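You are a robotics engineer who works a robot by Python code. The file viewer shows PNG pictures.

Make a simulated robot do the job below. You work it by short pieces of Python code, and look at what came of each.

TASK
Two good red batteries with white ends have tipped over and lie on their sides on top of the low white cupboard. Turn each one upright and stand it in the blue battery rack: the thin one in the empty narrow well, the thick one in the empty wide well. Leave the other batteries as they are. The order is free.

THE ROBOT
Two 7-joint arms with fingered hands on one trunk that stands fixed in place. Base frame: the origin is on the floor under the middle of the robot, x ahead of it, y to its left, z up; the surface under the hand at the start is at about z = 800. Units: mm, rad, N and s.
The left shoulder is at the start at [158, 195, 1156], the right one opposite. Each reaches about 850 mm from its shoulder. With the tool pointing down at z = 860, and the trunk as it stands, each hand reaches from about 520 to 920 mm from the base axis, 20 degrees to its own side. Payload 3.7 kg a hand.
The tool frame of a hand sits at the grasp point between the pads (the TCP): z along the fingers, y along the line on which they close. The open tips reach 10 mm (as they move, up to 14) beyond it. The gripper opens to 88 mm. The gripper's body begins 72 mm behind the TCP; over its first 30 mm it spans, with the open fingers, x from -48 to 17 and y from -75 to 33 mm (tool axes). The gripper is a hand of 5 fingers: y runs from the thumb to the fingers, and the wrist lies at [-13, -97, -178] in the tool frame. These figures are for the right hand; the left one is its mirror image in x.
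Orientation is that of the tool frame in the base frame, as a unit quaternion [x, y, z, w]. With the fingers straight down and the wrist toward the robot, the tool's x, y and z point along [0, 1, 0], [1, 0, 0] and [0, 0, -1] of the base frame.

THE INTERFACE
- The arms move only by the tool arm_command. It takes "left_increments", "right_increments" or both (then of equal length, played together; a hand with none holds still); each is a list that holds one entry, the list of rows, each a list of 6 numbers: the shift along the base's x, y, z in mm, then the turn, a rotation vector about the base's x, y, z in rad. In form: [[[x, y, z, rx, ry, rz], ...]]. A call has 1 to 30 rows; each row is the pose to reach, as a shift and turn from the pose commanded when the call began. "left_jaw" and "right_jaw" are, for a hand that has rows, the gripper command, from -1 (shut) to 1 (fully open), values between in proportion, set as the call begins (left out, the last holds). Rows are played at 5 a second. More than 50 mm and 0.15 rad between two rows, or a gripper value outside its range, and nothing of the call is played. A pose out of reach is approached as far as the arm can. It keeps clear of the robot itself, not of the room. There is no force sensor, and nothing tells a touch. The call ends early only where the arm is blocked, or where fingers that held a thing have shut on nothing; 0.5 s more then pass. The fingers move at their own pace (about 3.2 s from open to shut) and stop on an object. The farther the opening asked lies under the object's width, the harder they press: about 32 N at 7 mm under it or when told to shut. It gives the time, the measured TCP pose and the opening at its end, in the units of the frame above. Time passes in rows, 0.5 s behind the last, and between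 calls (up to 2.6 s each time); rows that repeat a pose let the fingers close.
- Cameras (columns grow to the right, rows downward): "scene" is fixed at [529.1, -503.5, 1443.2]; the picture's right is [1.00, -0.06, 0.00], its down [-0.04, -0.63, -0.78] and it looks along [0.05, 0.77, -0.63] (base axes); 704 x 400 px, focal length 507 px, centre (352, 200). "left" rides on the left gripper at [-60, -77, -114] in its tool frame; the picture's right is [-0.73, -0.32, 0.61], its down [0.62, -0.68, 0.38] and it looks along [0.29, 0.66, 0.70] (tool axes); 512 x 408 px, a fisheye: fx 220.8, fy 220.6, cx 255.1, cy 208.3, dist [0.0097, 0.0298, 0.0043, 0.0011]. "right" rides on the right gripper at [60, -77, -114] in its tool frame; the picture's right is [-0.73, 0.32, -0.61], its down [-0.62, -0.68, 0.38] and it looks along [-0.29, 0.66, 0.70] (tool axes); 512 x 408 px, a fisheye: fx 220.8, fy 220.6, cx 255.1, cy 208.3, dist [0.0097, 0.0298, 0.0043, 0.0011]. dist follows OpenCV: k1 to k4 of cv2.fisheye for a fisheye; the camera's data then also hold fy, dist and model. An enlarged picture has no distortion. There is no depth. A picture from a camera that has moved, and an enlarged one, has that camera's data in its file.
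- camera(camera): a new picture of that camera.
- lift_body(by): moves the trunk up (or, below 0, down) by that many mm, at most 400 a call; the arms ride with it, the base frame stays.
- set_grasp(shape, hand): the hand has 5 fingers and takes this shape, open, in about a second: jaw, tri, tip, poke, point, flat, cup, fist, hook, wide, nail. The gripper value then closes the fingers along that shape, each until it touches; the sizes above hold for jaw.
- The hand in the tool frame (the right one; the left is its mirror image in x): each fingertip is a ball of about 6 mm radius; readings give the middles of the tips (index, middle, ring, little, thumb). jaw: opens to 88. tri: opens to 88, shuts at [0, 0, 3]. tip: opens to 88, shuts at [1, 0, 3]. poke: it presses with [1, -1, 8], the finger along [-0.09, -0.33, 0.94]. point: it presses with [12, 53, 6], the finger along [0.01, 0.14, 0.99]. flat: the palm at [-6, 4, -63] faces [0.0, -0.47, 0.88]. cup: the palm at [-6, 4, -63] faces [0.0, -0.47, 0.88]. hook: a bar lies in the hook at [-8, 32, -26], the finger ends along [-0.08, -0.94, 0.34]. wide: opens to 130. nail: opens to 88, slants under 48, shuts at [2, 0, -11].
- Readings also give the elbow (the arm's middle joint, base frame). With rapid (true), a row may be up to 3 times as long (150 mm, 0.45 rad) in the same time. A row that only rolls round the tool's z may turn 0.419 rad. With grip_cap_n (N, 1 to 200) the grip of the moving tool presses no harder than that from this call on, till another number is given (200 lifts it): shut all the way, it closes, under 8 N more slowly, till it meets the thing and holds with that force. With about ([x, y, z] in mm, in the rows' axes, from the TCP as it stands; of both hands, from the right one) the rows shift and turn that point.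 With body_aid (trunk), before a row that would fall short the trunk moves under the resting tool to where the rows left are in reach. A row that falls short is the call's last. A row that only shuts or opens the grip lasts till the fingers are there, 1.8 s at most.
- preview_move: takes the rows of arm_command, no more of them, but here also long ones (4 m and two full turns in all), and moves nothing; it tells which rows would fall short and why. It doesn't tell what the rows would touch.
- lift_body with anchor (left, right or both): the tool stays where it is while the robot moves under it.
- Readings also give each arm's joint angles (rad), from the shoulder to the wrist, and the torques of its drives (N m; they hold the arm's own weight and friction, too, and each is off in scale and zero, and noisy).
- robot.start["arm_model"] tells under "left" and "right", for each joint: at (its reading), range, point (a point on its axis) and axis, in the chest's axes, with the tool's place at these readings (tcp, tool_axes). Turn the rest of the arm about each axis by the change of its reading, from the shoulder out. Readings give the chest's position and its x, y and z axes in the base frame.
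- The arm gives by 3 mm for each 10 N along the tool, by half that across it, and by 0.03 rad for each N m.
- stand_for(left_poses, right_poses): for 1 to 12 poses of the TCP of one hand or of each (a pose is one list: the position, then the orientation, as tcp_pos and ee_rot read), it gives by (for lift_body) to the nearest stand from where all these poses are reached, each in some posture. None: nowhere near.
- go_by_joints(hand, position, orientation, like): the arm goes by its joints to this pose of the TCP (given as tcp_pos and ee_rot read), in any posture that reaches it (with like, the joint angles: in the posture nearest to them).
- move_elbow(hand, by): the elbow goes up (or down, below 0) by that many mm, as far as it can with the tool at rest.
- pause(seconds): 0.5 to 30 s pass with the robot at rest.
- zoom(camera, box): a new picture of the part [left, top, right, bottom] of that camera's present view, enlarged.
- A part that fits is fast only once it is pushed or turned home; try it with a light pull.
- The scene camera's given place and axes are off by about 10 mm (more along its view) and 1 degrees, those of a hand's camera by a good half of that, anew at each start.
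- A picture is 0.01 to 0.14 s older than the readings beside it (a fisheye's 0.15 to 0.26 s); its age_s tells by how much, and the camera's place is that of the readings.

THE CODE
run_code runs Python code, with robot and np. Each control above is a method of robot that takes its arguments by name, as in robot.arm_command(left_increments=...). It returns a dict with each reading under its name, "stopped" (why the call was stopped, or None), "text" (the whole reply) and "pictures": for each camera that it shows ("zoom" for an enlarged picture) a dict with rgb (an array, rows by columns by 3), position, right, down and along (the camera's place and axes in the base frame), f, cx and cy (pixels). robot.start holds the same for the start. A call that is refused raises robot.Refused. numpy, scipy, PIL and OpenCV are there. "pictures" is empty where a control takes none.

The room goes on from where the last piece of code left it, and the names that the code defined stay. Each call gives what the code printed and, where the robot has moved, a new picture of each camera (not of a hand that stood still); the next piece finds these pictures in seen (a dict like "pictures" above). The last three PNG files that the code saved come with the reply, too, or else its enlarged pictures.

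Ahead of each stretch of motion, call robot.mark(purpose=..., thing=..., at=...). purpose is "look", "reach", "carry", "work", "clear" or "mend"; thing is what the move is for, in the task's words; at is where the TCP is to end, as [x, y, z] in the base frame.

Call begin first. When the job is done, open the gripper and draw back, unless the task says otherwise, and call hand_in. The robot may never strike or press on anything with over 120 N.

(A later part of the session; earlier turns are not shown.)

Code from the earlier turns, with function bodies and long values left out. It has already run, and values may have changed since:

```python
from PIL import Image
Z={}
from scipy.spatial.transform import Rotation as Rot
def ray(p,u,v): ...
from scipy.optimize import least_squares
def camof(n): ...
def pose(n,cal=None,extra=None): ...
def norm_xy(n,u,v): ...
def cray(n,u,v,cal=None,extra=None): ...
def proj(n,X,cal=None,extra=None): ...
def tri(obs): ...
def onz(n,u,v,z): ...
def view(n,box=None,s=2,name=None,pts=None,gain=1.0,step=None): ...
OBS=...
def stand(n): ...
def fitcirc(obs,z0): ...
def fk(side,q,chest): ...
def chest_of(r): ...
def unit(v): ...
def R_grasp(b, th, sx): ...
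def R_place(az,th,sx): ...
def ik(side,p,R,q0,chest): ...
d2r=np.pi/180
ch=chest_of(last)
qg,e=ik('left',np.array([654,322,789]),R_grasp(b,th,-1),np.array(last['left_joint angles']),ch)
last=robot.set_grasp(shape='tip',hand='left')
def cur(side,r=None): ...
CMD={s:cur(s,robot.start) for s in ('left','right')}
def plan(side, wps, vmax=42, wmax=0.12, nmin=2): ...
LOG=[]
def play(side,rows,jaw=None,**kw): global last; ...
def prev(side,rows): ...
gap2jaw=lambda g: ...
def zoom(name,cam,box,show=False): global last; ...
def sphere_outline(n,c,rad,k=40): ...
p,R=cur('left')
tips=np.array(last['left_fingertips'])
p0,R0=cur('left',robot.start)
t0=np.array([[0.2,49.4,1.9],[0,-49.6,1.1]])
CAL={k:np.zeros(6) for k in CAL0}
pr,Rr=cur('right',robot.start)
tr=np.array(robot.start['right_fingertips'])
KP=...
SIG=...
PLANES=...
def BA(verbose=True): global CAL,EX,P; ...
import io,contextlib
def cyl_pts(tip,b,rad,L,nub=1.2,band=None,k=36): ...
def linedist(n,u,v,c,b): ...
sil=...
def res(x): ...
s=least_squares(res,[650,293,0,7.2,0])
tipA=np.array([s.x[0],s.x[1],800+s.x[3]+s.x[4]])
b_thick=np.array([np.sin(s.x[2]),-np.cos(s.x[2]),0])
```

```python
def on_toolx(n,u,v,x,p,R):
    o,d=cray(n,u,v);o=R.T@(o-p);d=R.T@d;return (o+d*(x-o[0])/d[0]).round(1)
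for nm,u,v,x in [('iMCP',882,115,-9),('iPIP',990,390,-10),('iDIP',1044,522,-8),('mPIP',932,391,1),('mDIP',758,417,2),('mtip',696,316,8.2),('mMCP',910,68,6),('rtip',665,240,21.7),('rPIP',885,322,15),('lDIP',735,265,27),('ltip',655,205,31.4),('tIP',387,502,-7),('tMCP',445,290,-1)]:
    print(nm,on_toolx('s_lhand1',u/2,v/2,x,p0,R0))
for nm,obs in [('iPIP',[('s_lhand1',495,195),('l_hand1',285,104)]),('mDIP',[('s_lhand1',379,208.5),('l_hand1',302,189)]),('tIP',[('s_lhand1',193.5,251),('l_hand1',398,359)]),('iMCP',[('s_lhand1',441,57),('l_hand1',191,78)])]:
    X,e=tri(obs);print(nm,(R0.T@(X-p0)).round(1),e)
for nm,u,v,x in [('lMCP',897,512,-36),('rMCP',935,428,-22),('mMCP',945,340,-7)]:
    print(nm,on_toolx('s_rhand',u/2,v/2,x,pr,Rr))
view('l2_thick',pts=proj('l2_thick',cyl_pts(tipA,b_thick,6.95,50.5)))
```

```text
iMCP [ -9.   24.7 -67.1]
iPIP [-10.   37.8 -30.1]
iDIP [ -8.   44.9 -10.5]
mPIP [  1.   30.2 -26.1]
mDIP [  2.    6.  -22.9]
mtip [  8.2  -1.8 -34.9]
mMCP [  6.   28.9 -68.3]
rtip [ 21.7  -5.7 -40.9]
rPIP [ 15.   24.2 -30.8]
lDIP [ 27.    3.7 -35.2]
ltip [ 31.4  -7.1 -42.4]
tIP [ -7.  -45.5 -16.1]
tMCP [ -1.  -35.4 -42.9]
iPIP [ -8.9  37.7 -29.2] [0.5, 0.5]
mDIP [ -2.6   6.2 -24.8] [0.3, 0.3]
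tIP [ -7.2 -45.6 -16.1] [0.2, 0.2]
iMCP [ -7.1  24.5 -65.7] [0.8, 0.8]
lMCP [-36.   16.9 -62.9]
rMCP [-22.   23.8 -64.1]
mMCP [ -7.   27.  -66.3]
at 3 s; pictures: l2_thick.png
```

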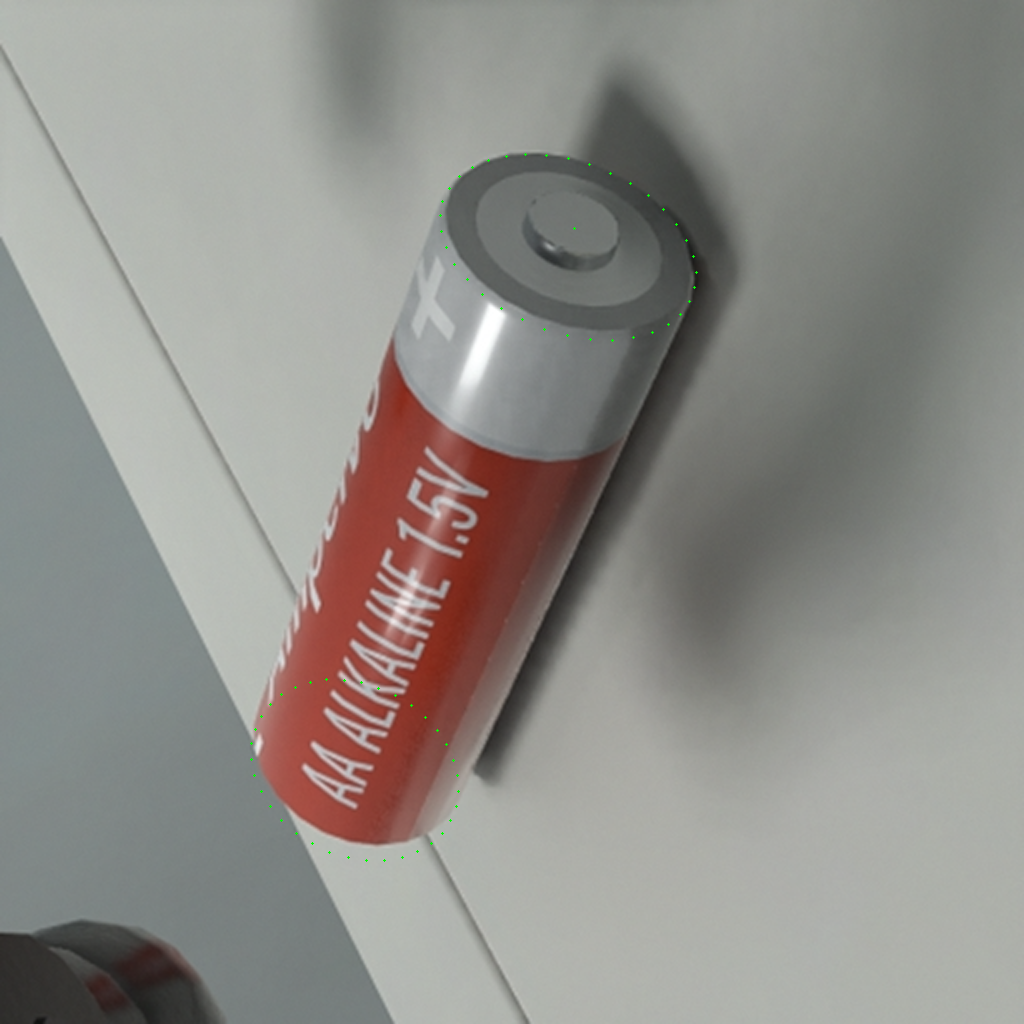

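```python
def hand_model(side,gap):
    h=gap/2+6;f=h/49.5
    ip=[-3,20+18*f,-27];idp=[-1.5,10+35*f,-9]
    ch=[([[-7,24.5,-66],ip,idp,[0,h,3]],[8,8,7.5,6.5]),
        ([[7,28,-67],[5,29,-26],[4,6,-24],[8,-3,-37]],[7.5,7.5,8,6]),
        ([[22,24,-64],[21,24,-28],[21,3,-29],[21,-6,-45]],[7.5,7.5,8,6]),
        ([[36,17,-63],[34,20,-33],[33,3,-34],[31,-7,-50]],[7,7,7,6]),
        ([[-1,-30,-75],[-1,-22-13*f,-42],[0,-14-32*f,-15],[0,-h,3]],[15,10,8,6.5]),
        ([[37,8,-68],[35,-35,-90]],[11,12]),
        ([[-60,-77,-114],[-66,-90,-128]],[16,16]),
        ([[13,-60,-128],[13,-97,-178]],[42,48])]
    pts=[];rs=[];ids=[]
    for j,(c,r) in enumerate(ch):
        c=np.array(c,float)
        for i in range(len(c)-1):
            for t in np.linspace(0,1,8):pts.append(c[i]*(1-t)+c[i+1]*t);rs.append(r[i]*(1-t)+r[i+1]*t);ids.append(j)
    pts=np.array(pts)
    if side=='right':pts[:,0]*=-1
    return pts,np.array(rs),np.array(ids)
PARTS=['index','middle','ring','little','thumb','edge','cam','wrist']
def sd_cyl(X,c,r,top):
    a=np.hypot(X[:,0]-c[0],X[:,1]-c[1])-r;b=X[:,2]-top
    return np.hypot(np.maximum(a,0),np.maximum(b,0))+np.minimum(np.maximum(a,b),0)
def sd_box(X,lo,hi):
    q=np.maximum(np.array(lo)-X,X-np.array(hi));return np.linalg.norm(np.maximum(q,0),axis=1)+np.minimum(q.max(1),0)
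OBST={**{k:(lambda X,k=k:sd_cyl(X,P[k],5.25 if k[0]=='a' else 7.2,P[k][2])) for k in ['a1','a2','a3','a4','b1','b2','b3','b4']},
'rack':lambda X:sd_box(X,[565,-101,700],[633,64,820]),'grey':lambda X:sd_box(X,[465,-120,700],[534,44,820]),
'jar':lambda X:np.minimum(sd_cyl(X,[769.5,100.3],40.5,900),sd_cyl(X,[769.5,100.3],36,926)),'clock':lambda X:sd_box(X,[788,-165,700],[845,-35,872]),
'tray':lambda X:sd_box(X,[475,108,700],[586,256,816]),'tester':lambda X:sd_box(X,[510,-210,700],[605,-130,826])}
def clear(side,p,R,gap,n=3,skip=()):
    pts,rs,ids=hand_model(side,gap);X=p+pts@R.T;out=[]
    for k,f in OBST.items():
        if k in skip: continue
        d=f(X)-rs;i=d.argmin();out.append((round(float(d[i]),1),k,PARTS[ids[i]]))
    return sorted(out)[:n]
Ww=np.mean([P[k] for k in ['w00','w01','w10','w11']],0);Wn=np.mean([P[k] for k in ['n00','n01','n10','n11']],0);print(Ww,Wn)
for thd in (42,47):
  for az in (-60,-75,-90,-105,-120,-135,-150):
    Rp=R_place(az*d2r,thd*d2r,-1);pp=np.r_[Ww[:2],842]-3*Rp[:,2]
    print(thd,az,clear('left',pp,Rp,14),clear('left',pp,Rp,26,1))
zt=805.8
m=onz('r_thin',351,341,zt);m2=onz('s_thin',357,274,zt);t=onz('l_thin',158,329,zt);print(m,m2,t)
b_thin=unit(t-m);print(b_thin)
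for side,sx in (('right',1),('left',1)):
  for thd in (20,30,35,40,45,50):
    for ph in (0,10,20):
      Rg_=Rot.from_rotvec(-ph*d2r*b_thin).as_matrix()@R_grasp(b_thin,thd*d2r,sx);pp=t-9*b_thin+[0,0,1+11*np.sin(ph*d2r)]-3*Rg_[:,2]
      pts,rs,ids=hand_model(side,12);X=pp+pts@Rg_.T
      print(side,thd,ph,clear(side,pp,Rg_,16,2),[round(float((X[:,2]-rs-800)[ids==j].min())) for j in range(8)])
```

```text
[615.44894885 -82.97547516 819.64078876] [583.50610507 -82.84483126 819.63631068]
42 -60 [(-5.4, 'b4', 'middle'), (-3.1, 'b3', 'ring'), (-0.3, 'a4', 'ring')] [(-5.4, 'b4', 'middle')]
42 -75 [(-11.3, 'b3', 'little'), (-8.4, 'b4', 'ring'), (3.4, 'a3', 'little')] [(-11.3, 'b3', 'little')]
42 -90 [(-8.6, 'b4', 'ring'), (-4.9, 'b3', 'little'), (2.3, 'b2', 'edge')] [(-8.6, 'b4', 'ring')]
42 -105 [(-3.7, 'b3', 'little'), (-1.8, 'b4', 'ring'), (5.2, 'b2', 'edge')] [(-3.7, 'b3', 'little')]
42 -120 [(-2.5, 'b4', 'thumb'), (9.1, 'a4', 'thumb'), (11.9, 'b3', 'little')] [(-0.8, 'b4', 'thumb')]
42 -135 [(-6.4, 'b4', 'thumb'), (13.9, 'a4', 'thumb'), (14.3, 'b3', 'thumb')] [(-6.4, 'b4', 'thumb')]
42 -150 [(-8.8, 'b4', 'thumb'), (6.7, 'jar', 'wrist'), (15.5, 'rack', 'index')] [(-9.9, 'b4', 'thumb')]
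47 -60 [(-5.9, 'b4', 'ring'), (-0.8, 'b3', 'little'), (2.1, 'a4', 'ring')] [(-5.9, 'b4', 'ring')]
47 -75 [(-9.0, 'b4', 'ring'), (-7.9, 'b3', 'little'), (7.7, 'a3', 'little')] [(-9.0, 'b4', 'ring')]
47 -90 [(-9.1, 'b4', 'ring'), (-3.8, 'b3', 'little'), (9.0, 'a4', 'thumb')] [(-9.1, 'b4', 'ring')]
47 -105 [(-2.1, 'b4', 'ring'), (-0.8, 'b3', 'little'), (8.0, 'a4', 'thumb')] [(-2.1, 'b4', 'ring')]
47 -120 [(-0.5, 'b4', 'thumb'), (9.5, 'a4', 'thumb'), (12.4, 'b3', 'little')] [(1.0, 'b4', 'thumb')]
47 -135 [(-5.0, 'b4', 'thumb'), (13.8, 'a4', 'thumb'), (15.5, 'rack', 'index')] [(-4.8, 'b4', 'thumb')]
47 -150 [(-7.7, 'b4', 'thumb'), (15.5, 'rack', 'index'), (18.8, 'a4', 'thumb')] [(-9.1, 'b4', 'thumb')]
[705.   77.6 805.8] [705.7  77.3 805.8] [709.8 121.5 805.8]
[0.10869163 0.99407552 0.        ]
right 20 0 [(-13.6, 'jar', 'middle'), (70.4, 'rack', 'thumb')] [0, 26, 36, 45, 0, 75, 80, 92]
right 20 10 [(-8.4, 'jar', 'middle'), (63.7, 'tray', 'cam')] [4, 28, 38, 48, 0, 77, 67, 82]
right 20 20 [(-2.4, 'jar', 'middle'), (44.1, 'tray', 'cam')] [8, 30, 39, 48, 0, 77, 52, 68]
right 30 0 [(-11.7, 'jar', 'middle'), (68.9, 'tray', 'cam')] [0, 24, 37, 48, 0, 76, 62, 85]
right 30 10 [(-7.0, 'jar', 'middle'), (49.9, 'tray', 'cam')] [4, 27, 39, 50, 0, 78, 50, 74]
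right 30 20 [(-1.4, 'jar', 'middle'), (30.5, 'tray', 'cam')] [8, 28, 39, 50, 0, 77, 35, 61]
right 35 0 [(-10.7, 'jar', 'middle'), (60.7, 'tray', 'cam')] [0, 23, 37, 49, 0, 75, 52, 80]
right 35 10 [(-6.2, 'jar', 'middle'), (42.5, 'tray', 'cam')] [4, 26, 39, 51, 0, 77, 40, 69]
right 35 20 [(-0.9, 'jar', 'middle'), (25.2, 'tray', 'cam')] [8, 28, 40, 51, 0, 77, 26, 56]
right 40 0 [(-9.5, 'jar', 'middle'), (52.4, 'tray', 'cam')] [0, 22, 37, 49, 0, 74, 42, 74]
right 40 10 [(-5.3, 'jar', 'middle'), (36.1, 'tray', 'cam')] [4, 25, 39, 51, 0, 76, 30, 63]
right 40 20 [(-0.3, 'jar', 'middle'), (22.4, 'tray', 'cam')] [8, 26, 39, 51, 0, 75, 16, 50]
right 45 0 [(-8.3, 'jar', 'middle'), (45.0, 'tray', 'cam')] [0, 21, 36, 49, 0, 72, 31, 67]
right 45 10 [(-4.4, 'jar', 'middle'), (31.8, 'tray', 'cam')] [4, 23, 38, 51, 0, 74, 19, 57]
right 45 20 [(-0.1, 'jar', 'index'), (23.3, 'tray', 'cam')] [8, 25, 39, 51, 0, 72, 6, 44]
right 50 0 [(-7.2, 'jar', 'ring'), (39.3, 'tray', 'cam')] [0, 19, 35, 49, 0, 70, 20, 59]
right 50 10 [(-3.6, 'jar', 'middle'), (30.4, 'tray', 'cam')] [4, 22, 37, 51, 0, 72, 8, 49]
right 50 20 [(-0.1, 'jar', 'index'), (27.7, 'tray', 'cam')] [8, 24, 38, 51, 0, 68, -5, 37]
left 20 0 [(-9.7, 'jar', 'index'), (70.4, 'rack', 'thumb')] [0, 23, 21, 22, 0, 50, 121, 83]
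left 20 10 [(-5.4, 'jar', 'middle'), (68.8, 'rack', 'thumb')] [4, 25, 24, 25, 0, 52, 108, 73]
left 20 20 [(-0.4, 'jar', 'middle'), (49.6, 'tray', 'wrist')] [8, 27, 25, 27, 0, 53, 91, 60]
left 30 0 [(-7.8, 'jar', 'index'), (72.6, 'rack', 'thumb')] [0, 20, 16, 14, 0, 39, 122, 72]
left 30 10 [(-3.7, 'jar', 'middle'), (60.9, 'tray', 'wrist')] [4, 23, 18, 18, 0, 41, 109, 62]
left 30 20 [(-0.1, 'jar', 'index'), (42.0, 'tray', 'wrist')] [8, 25, 20, 19, 0, 43, 92, 49]
left 35 0 [(-6.7, 'jar', 'index'), (73.1, 'rack', 'thumb')] [0, 19, 13, 10, 0, 33, 121, 65]
left 35 10 [(-2.8, 'jar', 'middle'), (56.3, 'tray', 'wrist')] [4, 21, 15, 13, 0, 35, 108, 55]
left 35 20 [(-0.1, 'jar', 'index'), (37.0, 'tray', 'wrist')] [8, 23, 17, 15, 0, 37, 91, 42]
left 40 0 [(-5.6, 'jar', 'index'), (68.7, 'tray', 'wrist')] [0, 17, 10, 6, 0, 26, 119, 57]
left 40 10 [(-2.5, 'jar', 'index'), (50.8, 'tray', 'wrist')] [4, 20, 12, 9, 0, 29, 106, 47]
left 40 20 [(-0.0, 'jar', 'index'), (30.9, 'tray', 'wrist')] [8, 22, 14, 11, 0, 31, 89, 34]
left 45 0 [(-4.8, 'jar', 'index'), (62.6, 'tray', 'wrist')] [0, 15, 6, 1, 0, 20, 116, 48]
left 45 10 [(-2.4, 'jar', 'index'), (43.9, 'tray', 'wrist')] [4, 18, 9, 5, 0, 23, 103, 38]
left 45 20 [(0.0, 'jar', 'index'), (23.5, 'tray', 'wrist')] [8, 20, 11, 7, 0, 25, 86, 26]
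left 50 0 [(-4.2, 'jar', 'index'), (55.1, 'tray', 'wrist')] [0, 13, 3, -3, 0, 13, 112, 39]
left 50 10 [(-2.3, 'jar', 'index'), (35.6, 'tray', 'wrist')] [4, 16, 6, 1, 0, 16, 99, 29]
left 50 20 [(0.0, 'jar', 'index'), (15.0, 'tray', 'wrist')] [8, 18, 8, 3, 0, 18, 82, 18]
at 3 s; pictures: none, as the robot has not moved
```

```python
p,R=cur('left')
print('tIP',on_toolx('l2_tips',269,363.5,-7.2,p,R),'iDIP',on_toolx('l2_tips',170,49,-7.6,p,R),'mDIP',on_toolx('l2_tips',93,168,-2.6,p,R))
zoom('l2_hand','left',[140,160,300,320])
pts,rs,ids=hand_model('left',30.5)
view('l2_hand',pts=np.concatenate([sphere_outline('l2_hand',p+R@c,r,24) for c,r,i in list(zip(pts,rs,ids))[::4] if i in (0,1,4)]),gain=1.5)
for thd in (50,):
  for zg in (846,849):
   for az in (30,15,0,-15,-30,-45,-100,-106,-112,-118,-124,-190,-205):
    Rp=R_place(az*d2r,thd*d2r,-1);pp=np.r_[Ww[:2],zg]-3*Rp[:,2]
    q,e=ik('left',pp,Rp,qg,ch)
    print(thd,zg,az,clear('left',pp,Rp,14),q.round(2),round(e,1))
```

```text
tIP [ -7.2 -30.6 -16. ] iDIP [-7.6 27.3 -9.6] mDIP [ -2.6  -2.7 -32.5]
l2_hand [569.6 203.6 884.7] 601.5
50 846 30 [(8.0, 'b4', 'index'), (13.9, 'a4', 'index'), (19.5, 'rack', 'index')] [ 0.85 -0.38 -0.77  1.25 -0.85 -1.99  2.72] 65.7
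50 846 15 [(4.1, 'b4', 'index'), (9.9, 'a4', 'ring'), (19.5, 'rack', 'index')] [ 0.84 -0.38 -0.8   1.3  -0.88 -1.99  2.53] 30.1
50 846 0 [(-0.2, 'b4', 'index'), (1.6, 'a4', 'ring'), (19.5, 'rack', 'index')] [ 0.85 -0.35 -0.86  1.38 -0.84 -1.99  2.36] 0.0
50 846 -15 [(-2.7, 'b4', 'index'), (-0.6, 'a4', 'little'), (19.5, 'rack', 'index')] [ 0.79 -0.24 -0.89  1.58 -0.77 -1.85  2.17] 0.0
50 846 -30 [(-2.8, 'a4', 'little'), (-2.3, 'b4', 'index'), (10.4, 'a3', 'little')] [ 0.72 -0.15 -0.86  1.74 -0.68 -1.67  1.96] 0.0
50 846 -45 [(-2.0, 'a4', 'little'), (-1.2, 'b4', 'ring'), (5.6, 'a3', 'little')] [ 0.67 -0.07 -0.79  1.85 -0.52 -1.49  1.73] 0.0
50 846 -100 [(-4.3, 'b4', 'ring'), (1.5, 'b3', 'little'), (11.4, 'a4', 'thumb')] [ 0.83  0.22 -0.65  1.8   0.58 -1.1   0.83] 0.0
50 846 -106 [(-1.4, 'b4', 'ring'), (4.7, 'b3', 'little'), (10.9, 'a4', 'thumb')] [ 0.86  0.22 -0.65  1.75  0.71 -1.1   0.7 ] 0.0
50 846 -112 [(1.8, 'b4', 'ring'), (8.8, 'b3', 'little'), (11.0, 'a4', 'thumb')] [ 0.88  0.22 -0.63  1.7   0.83 -1.12  0.55] 0.0
50 846 -118 [(3.7, 'b4', 'thumb'), (11.6, 'a4', 'thumb'), (13.5, 'b3', 'little')] [ 0.91  0.19 -0.6   1.63  0.93 -1.16  0.4 ] 0.0
50 846 -124 [(1.7, 'b4', 'thumb'), (12.6, 'a4', 'thumb'), (18.7, 'b3', 'little')] [ 0.93  0.16 -0.56  1.56  1.01 -1.23  0.26] 0.0
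50 846 -190 [(3.5, 'b4', 'thumb'), (19.5, 'rack', 'index'), (27.5, 'a4', 'thumb')] [ 1.56 -0.3  -0.23  0.19  0.9  -1.83 -1.12] 10.2
50 846 -205 [(7.3, 'b4', 'thumb'), (19.5, 'rack', 'index'), (30.8, 'a4', 'thumb')] [ 1.59 -0.32 -0.48  0.19  1.03 -1.91 -1.27] 29.3
50 849 30 [(8.0, 'b4', 'index'), (15.3, 'a4', 'index'), (22.5, 'rack', 'index')] [ 0.85 -0.38 -0.77  1.26 -0.86 -1.99  2.71] 66.6
50 849 15 [(4.3, 'b4', 'index'), (11.5, 'a4', 'ring'), (22.5, 'rack', 'index')] [ 0.84 -0.38 -0.8   1.31 -0.89 -1.99  2.52] 31.0
50 849 0 [(0.7, 'b4', 'index'), (4.4, 'a4', 'ring'), (22.5, 'rack', 'index')] [ 0.84 -0.35 -0.85  1.39 -0.85 -1.99  2.35] 0.0
50 849 -15 [(-1.2, 'b4', 'index'), (1.5, 'a4', 'little'), (21.3, 'a3', 'ring')] [ 0.79 -0.24 -0.89  1.58 -0.77 -1.85  2.16] 0.0
50 849 -30 [(-0.4, 'b4', 'index'), (0.1, 'a4', 'little'), (11.3, 'a3', 'little')] [ 0.72 -0.15 -0.86  1.74 -0.68 -1.67  1.96] 0.0
50 849 -45 [(0.0, 'b4', 'ring'), (0.9, 'a4', 'little'), (7.4, 'a3', 'little')] [ 0.67 -0.08 -0.79  1.85 -0.52 -1.5   1.73] 0.0
50 849 -100 [(-2.0, 'b4', 'ring'), (3.4, 'b3', 'little'), (13.3, 'a4', 'thumb')] [ 0.83  0.21 -0.65  1.81  0.58 -1.11  0.83] 0.0
50 849 -106 [(0.1, 'b4', 'ring'), (6.6, 'b3', 'little'), (12.9, 'a4', 'thumb')] [ 0.86  0.22 -0.64  1.76  0.71 -1.11  0.7 ] 0.0
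50 849 -112 [(2.8, 'b4', 'ring'), (10.6, 'b3', 'little'), (13.0, 'a4', 'thumb')] [ 0.89  0.21 -0.63  1.7   0.83 -1.13  0.56] 0.0
50 849 -118 [(5.5, 'b4', 'thumb'), (13.5, 'a4', 'thumb'), (15.2, 'b3', 'little')] [ 0.91  0.19 -0.6   1.64  0.93 -1.17  0.41] 0.0
50 849 -124 [(3.5, 'b4', 'thumb'), (14.4, 'a4', 'thumb'), (20.2, 'b3', 'little')] [ 0.93  0.16 -0.56  1.57  1.01 -1.23  0.27] 0.0
50 849 -190 [(3.7, 'b4', 'thumb'), (22.5, 'rack', 'index'), (27.5, 'a4', 'thumb')] [ 1.57 -0.3  -0.22  0.19  0.89 -1.84 -1.11] 9.6
50 849 -205 [(7.3, 'b4', 'thumb'), (22.5, 'rack', 'index'), (30.8, 'a4', 'thumb')] [ 1.59 -0.32 -0.47  0.19  1.02 -1.92 -1.27] 28.8
at 3 s; pictures: l2_hand.png
```

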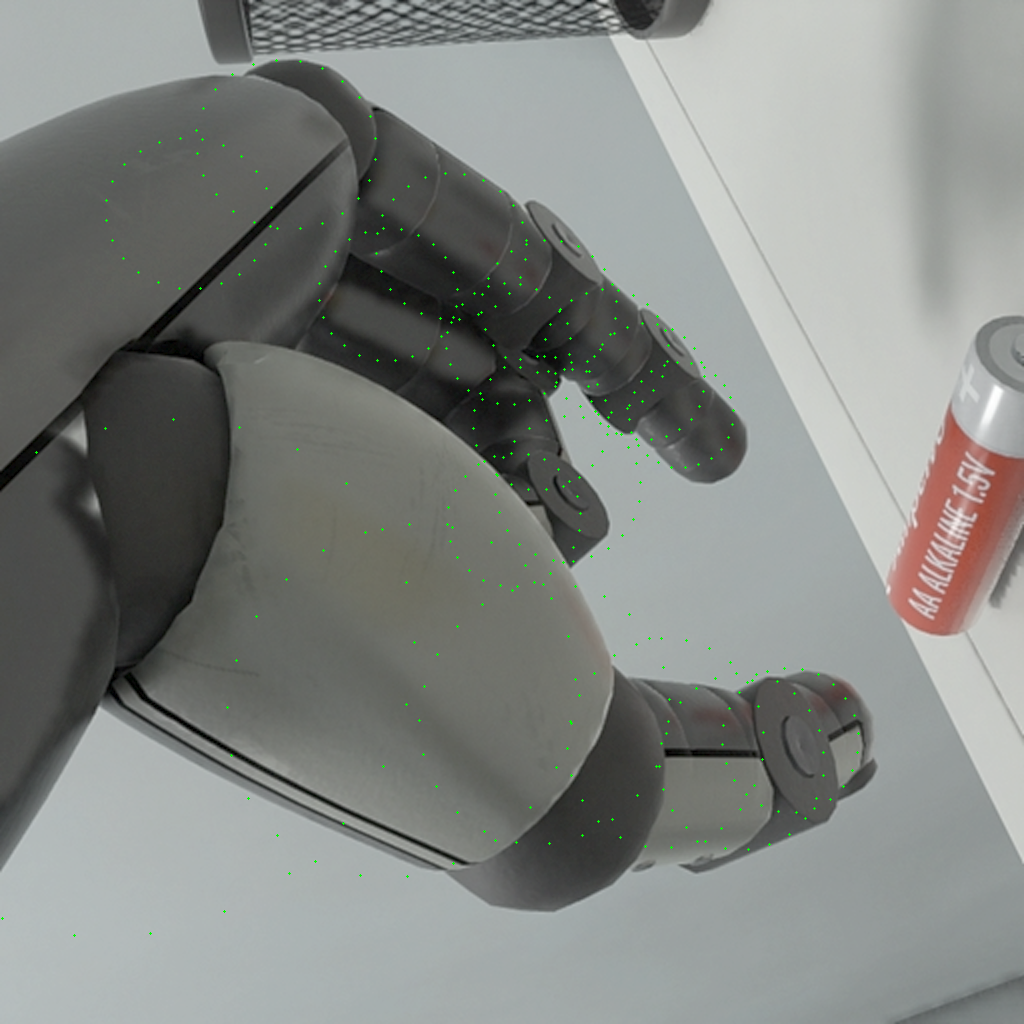

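```python
th=50*d2r
Rg=R_grasp(b_thick,th,-1)
G=tipA-9*b_thick;G[2]=807.6
pg=G-Rg@np.array([0,-0.5,3.3])+[0.8,0,0]
rows=plan('left',[(pg,Rg)],vmax=11,wmax=0.05)
print(pg,rows.round(2))
robot.mark(purpose='reach',thing='thick red battery',at=pg.round(1).tolist())
play('left',rows)
zoom('l3_tips','left',[205,205,315,315])
zoom('s3_hand','scene',[320,150,430,225])
p,R=cur('left');tips=np.array(last['left_fingertips']);print(p+tips[[0,4]]@R.T)
view('l3_tips',pts=np.r_[proj('l3_tips',cyl_pts(tipA,b_thick,6.95,49.7)),sphere_outline('l3_tips',p+R@tips[0],6),sphere_outline('l3_tips',p+R@tips[4],6)],gain=1.3)
view('s3_hand')
```

```text
[652.70570375 299.26427376 809.72119911] [[ -0.03  -2.64  -3.52   0.02  -0.     0.  ]
 [ -0.1   -7.93 -10.56   0.05  -0.     0.  ]
 [ -0.19 -14.8  -19.72   0.09  -0.     0.01]
 [ -0.26 -20.09 -26.76   0.12  -0.     0.01]
 [ -0.29 -22.74 -30.28   0.14  -0.     0.01]]
rows 5 t 4.6 stopped None tcp [651.6 299.7 808.5] err [-1.1  0.4 -1.2] [-0.0024 -0.0032  0.002 ] gap 28.9
 tips [[-0.2, 20.5, 3.9], [7.7, -2.7, -39.0], [21.0, -5.7, -46.7], [30.8, -7.0, -52.9], [-0.1, -22.0, 2.6]] 
 q [1.021, 0.705, -1.011, 1.768, -0.127, -1.62, 0.497] tq [11.52, 4.12, 6.15, 4.5, -0.51, -0.08, -0.07] elbow [335.8, 390.1, 947.8] chest [139.7, 0.1, 1163.3]
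l3_tips [572.5 174.2 835.7] 928.2
s3_hand [ 529.1 -503.5 1443.2] 2703.4
[[672.17701481 302.00880918 805.90079596]
 [629.66453157 302.20527999 806.67550093]]
at 5 s; pictures: scene, left, l3_tips.png, s3_hand.png
```

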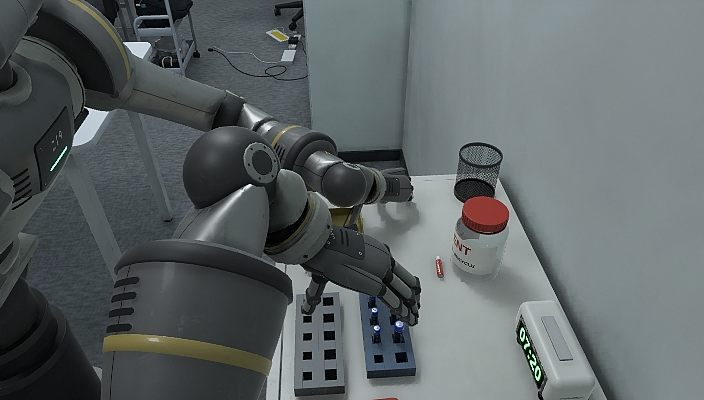

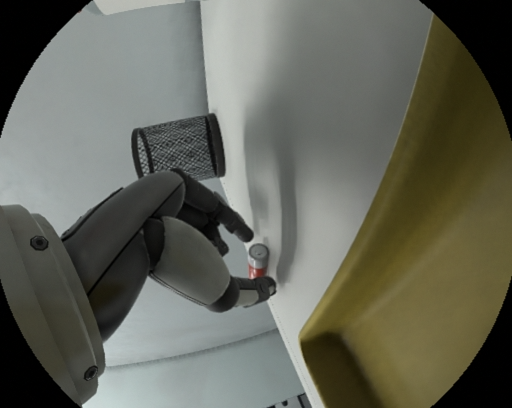

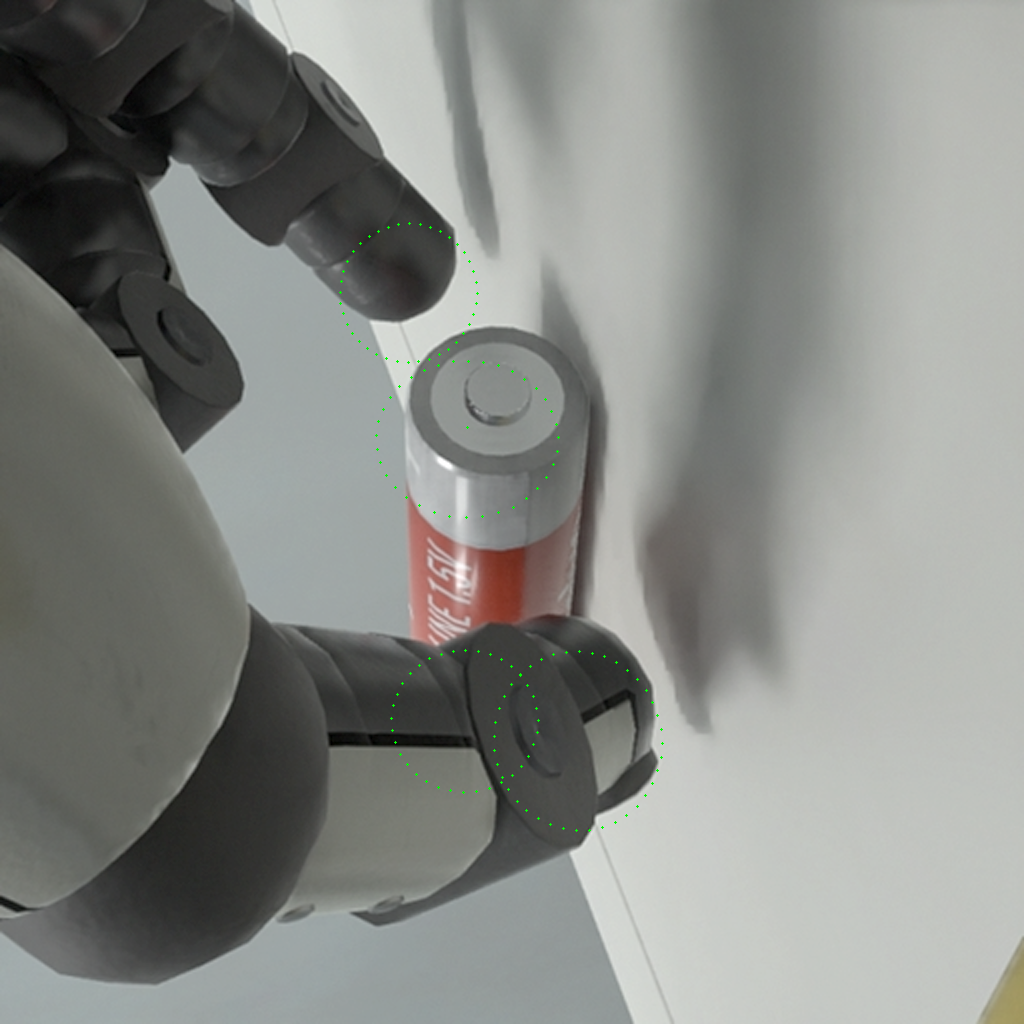

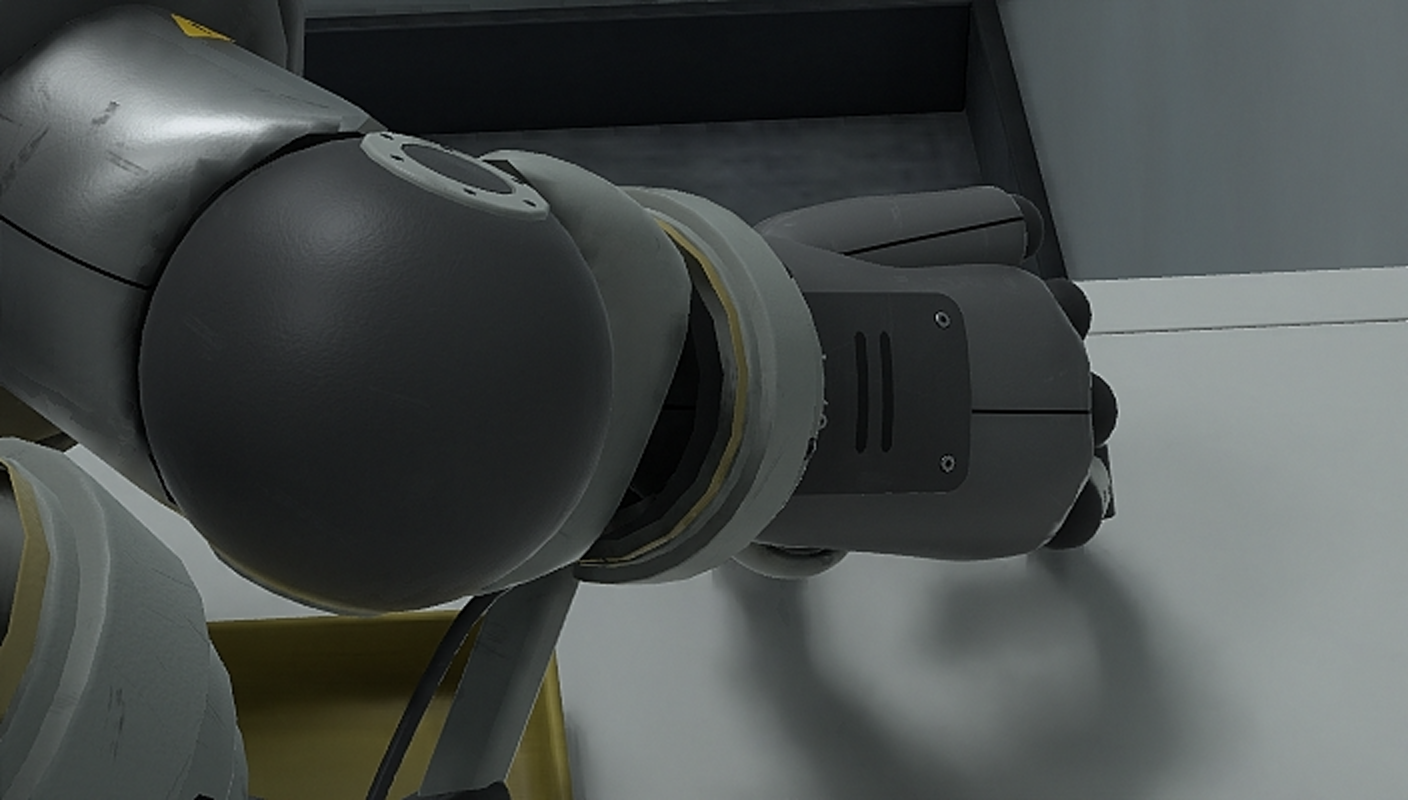

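```python
zoom('l3b','left',[205,205,315,315])
print(Z['l3b']['r'],Z['l3b']['age_s'])
for n in ('l2_tips','l3_tips','l3b'):
    c=Z[n];pp,RR=cur('left',LOG[0] if n=='l2_tips' else LOG[1]);print(RR.T@(c['position']-pp),(RR.T@np.array([c['right'],c['down'],c['along']]).T).T.round(4).tolist())
    print(proj(n,pp+tips[[0,4]]@RR.T)*2)
view('l3b',pts=np.r_[proj('l3b',cyl_pts(tipA,b_thick,6.95,49.7)),sphere_outline('l3b',p+R@tips[0],6),sphere_outline('l3b',p+R@tips[4],6)],gain=1.3)
```

```text
l3b [572.5 174.2 835.7] 928.2
{'stopped': None, 'text': '4.20 times; it has an f, cx and cy of its own', '4.20 times; it has an f, cx and cy of its own': ''} 0.222
[ -59.84073483  -76.92863812 -113.74801577] [[-0.7257, -0.3252, 0.6064], [0.6245, -0.6812, 0.382], [0.2889, 0.6559, 0.6973]]
[[403.35389122 261.5500593 ]
 [573.49852422 703.52273446]]
[ -61.22316367  -75.65872414 -115.21450296] [[-0.727, -0.3227, 0.606], [0.6234, -0.6802, 0.3856], [0.2878, 0.6581, 0.6958]]
[[408.22732599 292.25578595]
 [577.47474305 739.16785835]]
[ -61.22316367  -75.65872414 -115.21450296] [[-0.727, -0.3227, 0.606], [0.6234, -0.6802, 0.3856], [0.2878, 0.6581, 0.6958]]
[[408.22732599 292.25578595]
 [577.47474305 739.16785835]]
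at 5 s; pictures: l3b.png
```

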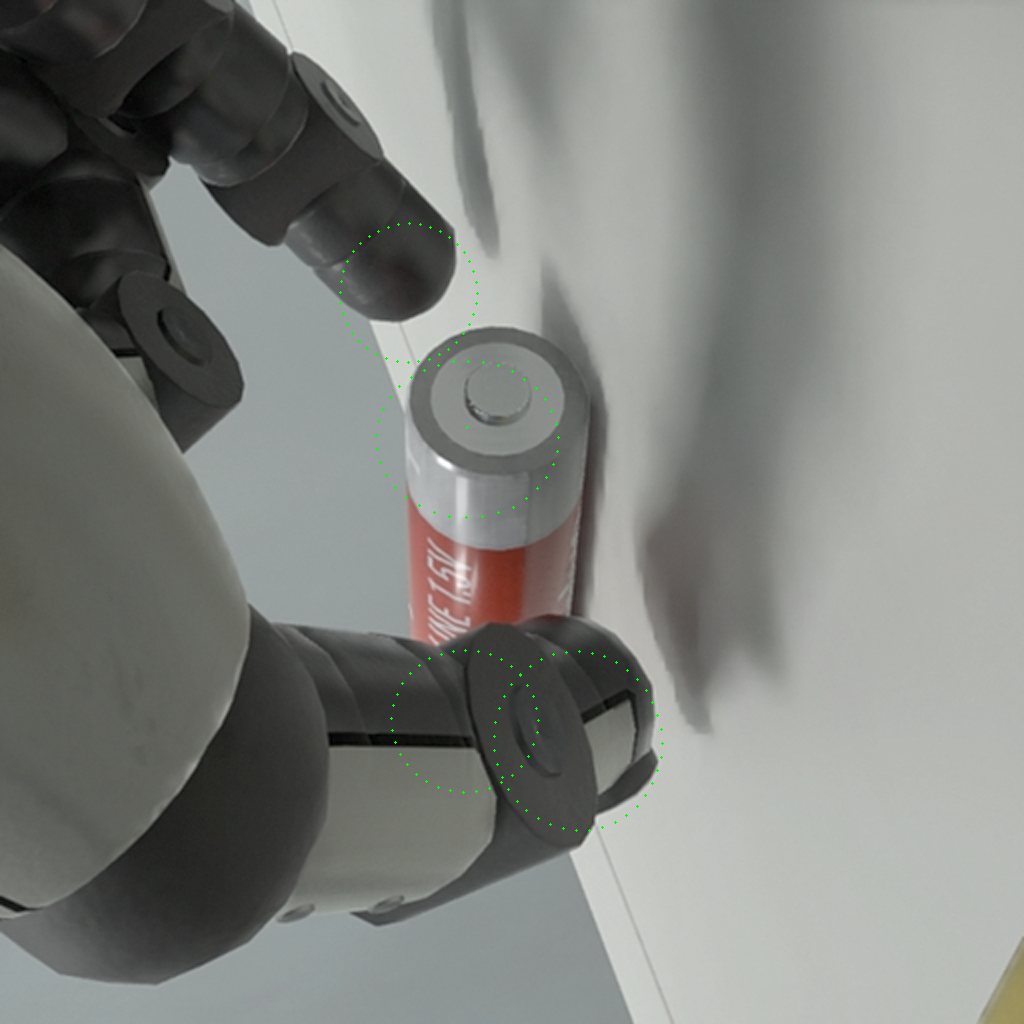

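```python
def ortho(M):
    U,_,Vt=np.linalg.svd(M);return U@Vt
ML=ortho(np.array([[-0.7268,-0.3232,0.6062],[0.6230,-0.6818,0.3834],[0.2894,0.6563,0.6968]]).T)
MR=ortho(np.array([[-0.7268,0.3232,-0.6062],[-0.6230,-0.6818,0.3834],[-0.2894,0.6563,0.6968]]).T)
MOUNT={'left':(np.array([-60,-76.8,-114.1]),ML),'right':(np.array([60,-76.8,-114.1]),MR)}
def T(n):
    m,M=MOUNT[camof(n)];Z[n+'_T']={**Z[n],'position':m,'right':M[:,0],'down':M[:,1],'along':M[:,2]};return n+'_T'
def fuse(n,r):
    s=camof(n);m,M=MOUNT[s];c=Z[n]
    if 'raw' not in c:c['raw']=(np.array(c['position'],float),ortho(np.array([c['right'],c['down'],c['along']]).T))
    pc,Rc=c['raw'];p,R=cur(s,r)
    Rt=ortho(R+Rc@M.T);pt=(p+pc-Rt@m)/2
    c['tool']=(pt,Rt);c['position']=pt+Rt@m;c['right'],c['down'],c['along']=(Rt@M).T
    return pt,Rt
for n in list(Z):
    if n.endswith('_T') or camof(n)=='scene':continue
    Z[n]=dict(Z[n])
    fuse(n,LOG[0] if n.startswith('l2') else LOG[1] if n.startswith('l3') else robot.start)
KP=[(T('l2_tips'),196,129,tips[0],.6),(T('l2_tips'),285,348.5,tips[4],.6),
(T('l_hand1'),319,135,t0[0],.7),(T('l_hand1'),419,394,t0[1],.8),
('s_lhand1',537,293,p0+R0@t0[0],1),('s_lhand1',185.5,303,p0+R0@t0[1],1),
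(T('r_tips'),284,65.5,tr[0],.7),(T('r_tips'),315,93.5,tr[1],.7),(T('r_tips'),351,115.5,tr[2],.7),(T('r_tips'),162,421,tr[4],.8),
('s_rhand',220.5,317,pr+Rr@tr[4],1),('s_rhand',548,353.5,pr+Rr@tr[3],1.3)]
OBS['thickp']=[('s_thick',366,259),('l2_thick',287,113),('l3b',249.5,196)]
with contextlib.redirect_stdout(io.StringIO()): BA([])
BA(['thickp','thickminus','thinm','w00','n00','b4'])
pt,Rt=Z['l3b']['tool'];print(pt,pt+tips[[0,4]]@Rt.T)
# battery nub relative to the fingertips, in base axes, for a few depths
for dy in (7,9,11,13):
    o,d=cray(T('l3b'),249.5,196);mid=tips[[0,4]].mean(0);o=Rt@(o-mid);d=Rt@d;print(dy,(o+d*(-dy-o[1])/d[1]).round(2))
print(proj(T('l3b'),tips[[0,4]])*2)
```

```text
rms 0.40978030920481523 kp [-1.7  0.5 -0.2  0.2  0.7 -0.4  0.1  0.5 -0.2  0.5 -0.   0.5  0.3 -0.4  0.2  0.5 -0.  -0.3 -0.4 -0.1  0.3  0.5  0.3  0.5]
scene [-7.2661 -1.9108  7.6609  0.0063  0.0006  0.0103] [1.5641 1.5848 1.5766 0.0019 0.002  0.0021]
right [ 0.1301 -2.669  10.1443 -0.0045  0.0076  0.009 ] [0.6415 0.688  0.8845 0.0033 0.0031 0.0027]
left [ 1.7643 -1.0194  0.8656  0.0158  0.0015  0.0026] [0.5619 0.6383 1.0009 0.003  0.0032 0.0024]
left [ 432.  255. 1223.] [-0.327   0.083  -0.0446  0.0003 -0.0004  0.0001]
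left [570. 203. 885.] [ 0.6674 -0.0283 -0.0807  0.0002  0.0009  0.0001]
left [572. 175. 836.] [-0.8547  0.3172 -0.0427 -0.0005 -0.0012  0.0002]
right [ 471. -101. 1147.] [ 0.0687 -0.1983  0.0035 -0.      0.0007  0.0006]
n00 [577.3 -89.7 818.8] [0.8 0.7 0.9]
w00 [607.5 -91.6 818.8] [0.8 0.7 0.9]
b4 [615.5 -51.3 854.1] [0.8 0.7 0.8]
thickp [652.  294.5 805.5] [0.9 1.1 0.8]
thickminus [654.1 342.3 813.2] [0.8 1.  0.8]
thinm [706.6  78.1 803.7] [1.  0.9 0.9]
[652.22543095 298.80912277 808.36514733] [[672.80570459 301.09193904 805.76878705]
 [630.2933281  301.33939854 806.53469127]]
7 [ 0.35 -7.   -1.74]
9 [-0.98 -9.   -1.25]
11 [ -2.31 -11.    -0.76]
13 [ -3.64 -13.    -0.27]
[[403.42055063 254.52418549]
 [571.33094979 695.58339902]]
at 5 s; pictures: none, as the robot has not moved
```

```python
robot.mark(purpose='reach',thing='thick red battery',at=(CMD['left'][0]+[0,0,-1.3]).round(1).tolist())
play('left',[[0,0,-1.3,0,0,0]]*4,jaw=-1,grip_cap_n=12)
zoom('l4','left',[205,205,315,315]);fuse('l4',last)
view('l4',gain=1.3)
```

```text
rows 4 t 5.9 stopped None tcp [652.  299.5 808.7] err [-0.7  0.2  0.3] [-0.0042 -0.0039  0.0001] gap 8.8
 tips [[-0.8, 9.6, 4.0], [6.2, -2.7, -39.7], [20.4, -5.7, -46.3], [30.8, -6.3, -53.0], [-0.7, -12.2, 2.0]] 
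 q [1.021, 0.705, -1.011, 1.766, -0.129, -1.618, 0.499] tq [9.94, 3.97, 5.18, 3.9, 0.08, -0.19, -0.02] elbow [332.5, 392.1, 949.9] chest [139.5, 0.1, 1163.4]
l4 [572.3 175.3 836.2] 928.2
at 6 s; pictures: scene, left, l4.png
```

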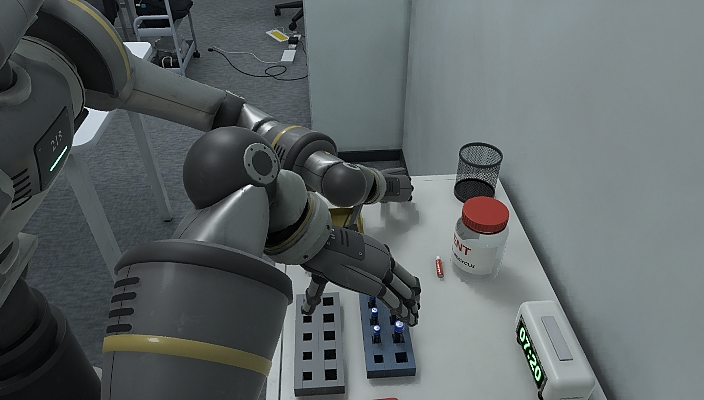

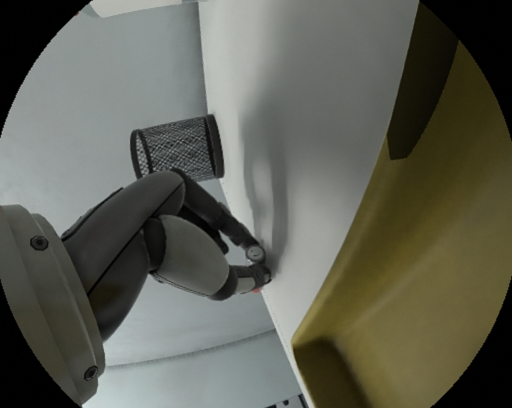

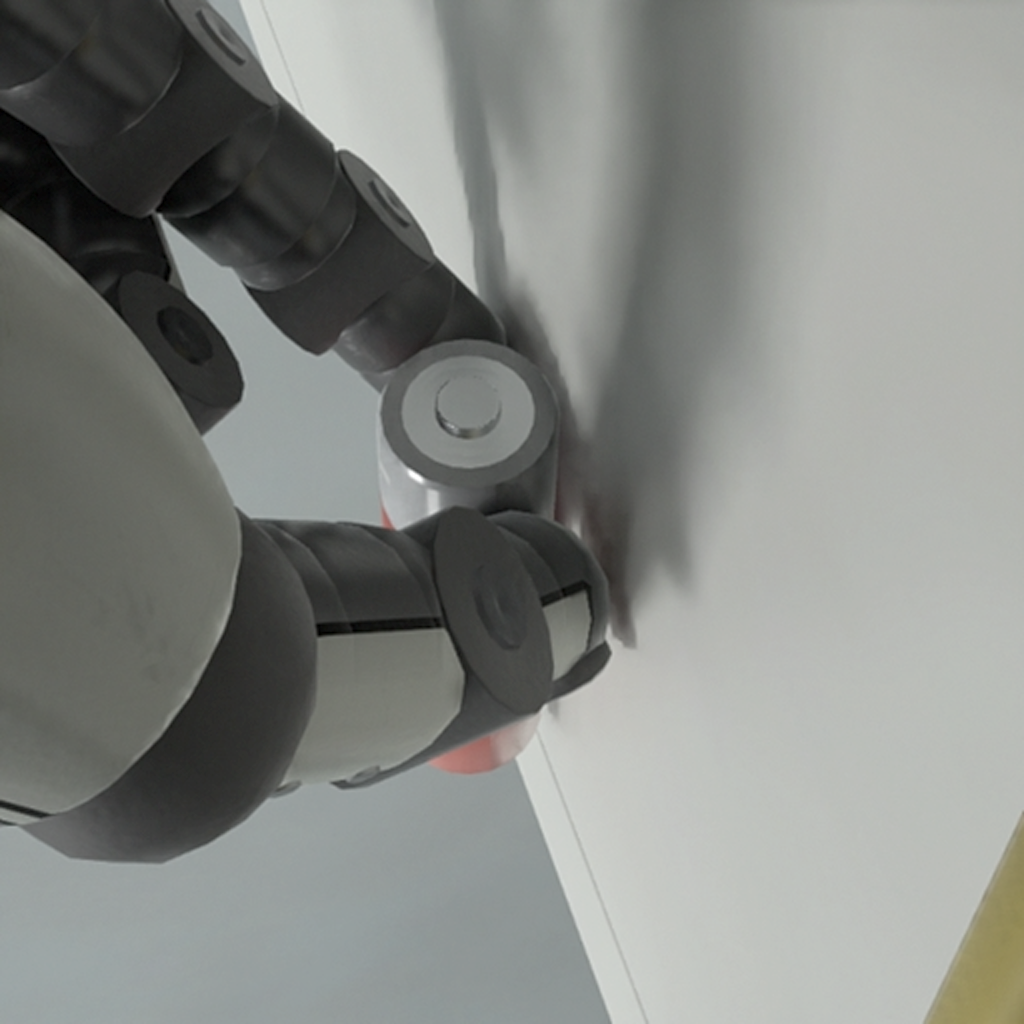

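```python
Z['l4f']=dict(seen['left']);fuse('l4f',last)
X,e=tri([('s_tray',408,218),('l_tray',21,222),('l2',404,267)]);print(X,e,proj('l4f',X))
zoom('s_tray2','scene',[300,170,400,240])
Image.fromarray(np.vstack([Z['s_tray']['rgb'],Z['s_tray2']['rgb']])).save('cmp.png')
print(LOG[1]['pictures'].keys())
```

```text
[583.2 253.  815.5] [0.8, 1.9, 1.1] [[298.05670637 341.94379135]]
s_tray2 [ 529.1 -503.5 1443.2] 2896.4
dict_keys([])
at 6 s; pictures: cmp.png
```

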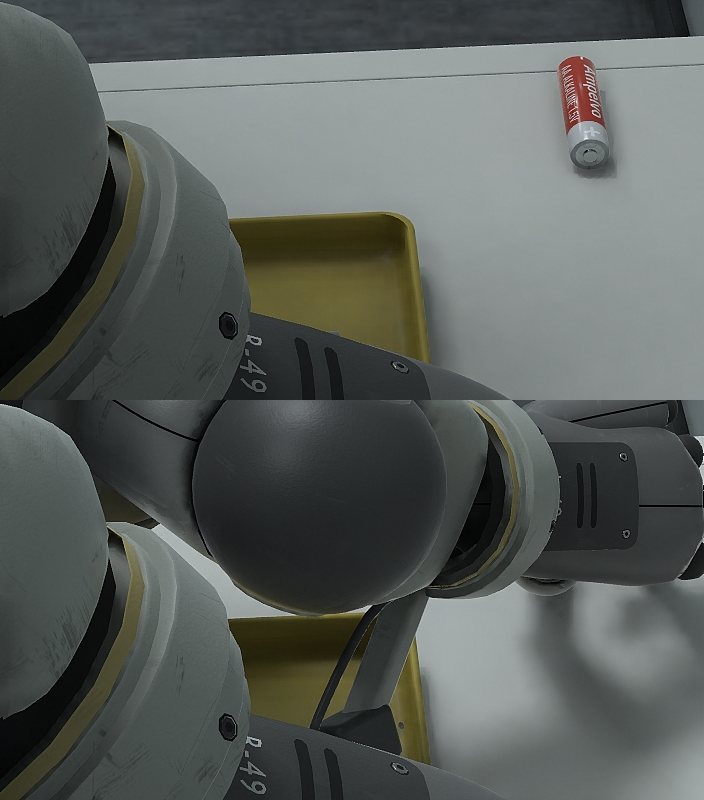

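```python
robot.mark(purpose='carry',thing='thick red battery',at=[616,-82,848])
play('left',[[0,0,z,0,0,0] for z in (5,13,24,37,48)])
zoom('l5','left',[205,205,315,315]);fuse('l5',last)
view('l5',gain=1.3)
zoom('s5','scene',[350,135,430,190]);view('s5')
```

```text
rows 5 t 7.4 stopped None tcp [650.2 298.8 856. ] err [-2.5 -0.5 -0.4] [-0.0061 -0.002  -0.0006] gap 8.9
 tips [[-1.4, 8.8, 4.7], [6.8, -1.6, -48.1], [21.2, -5.4, -54.0], [31.2, -5.2, -59.3], [-0.2, -13.2, 2.1]] 
 q [1.066, 0.728, -0.962, 1.859, -0.073, -1.703, 0.424] tq [12.34, 4.44, 6.48, 4.68, -0.71, -0.12, -0.07] elbow [338.6, 397.1, 962.5] chest [139.8, 0.1, 1163.3]
l5 [571.9 174.8 881.8] 928.2
s5 [ 529.1 -503.5 1443.2] 3686.4
at 7 s; pictures: scene, left, l5.png, s5.png
```

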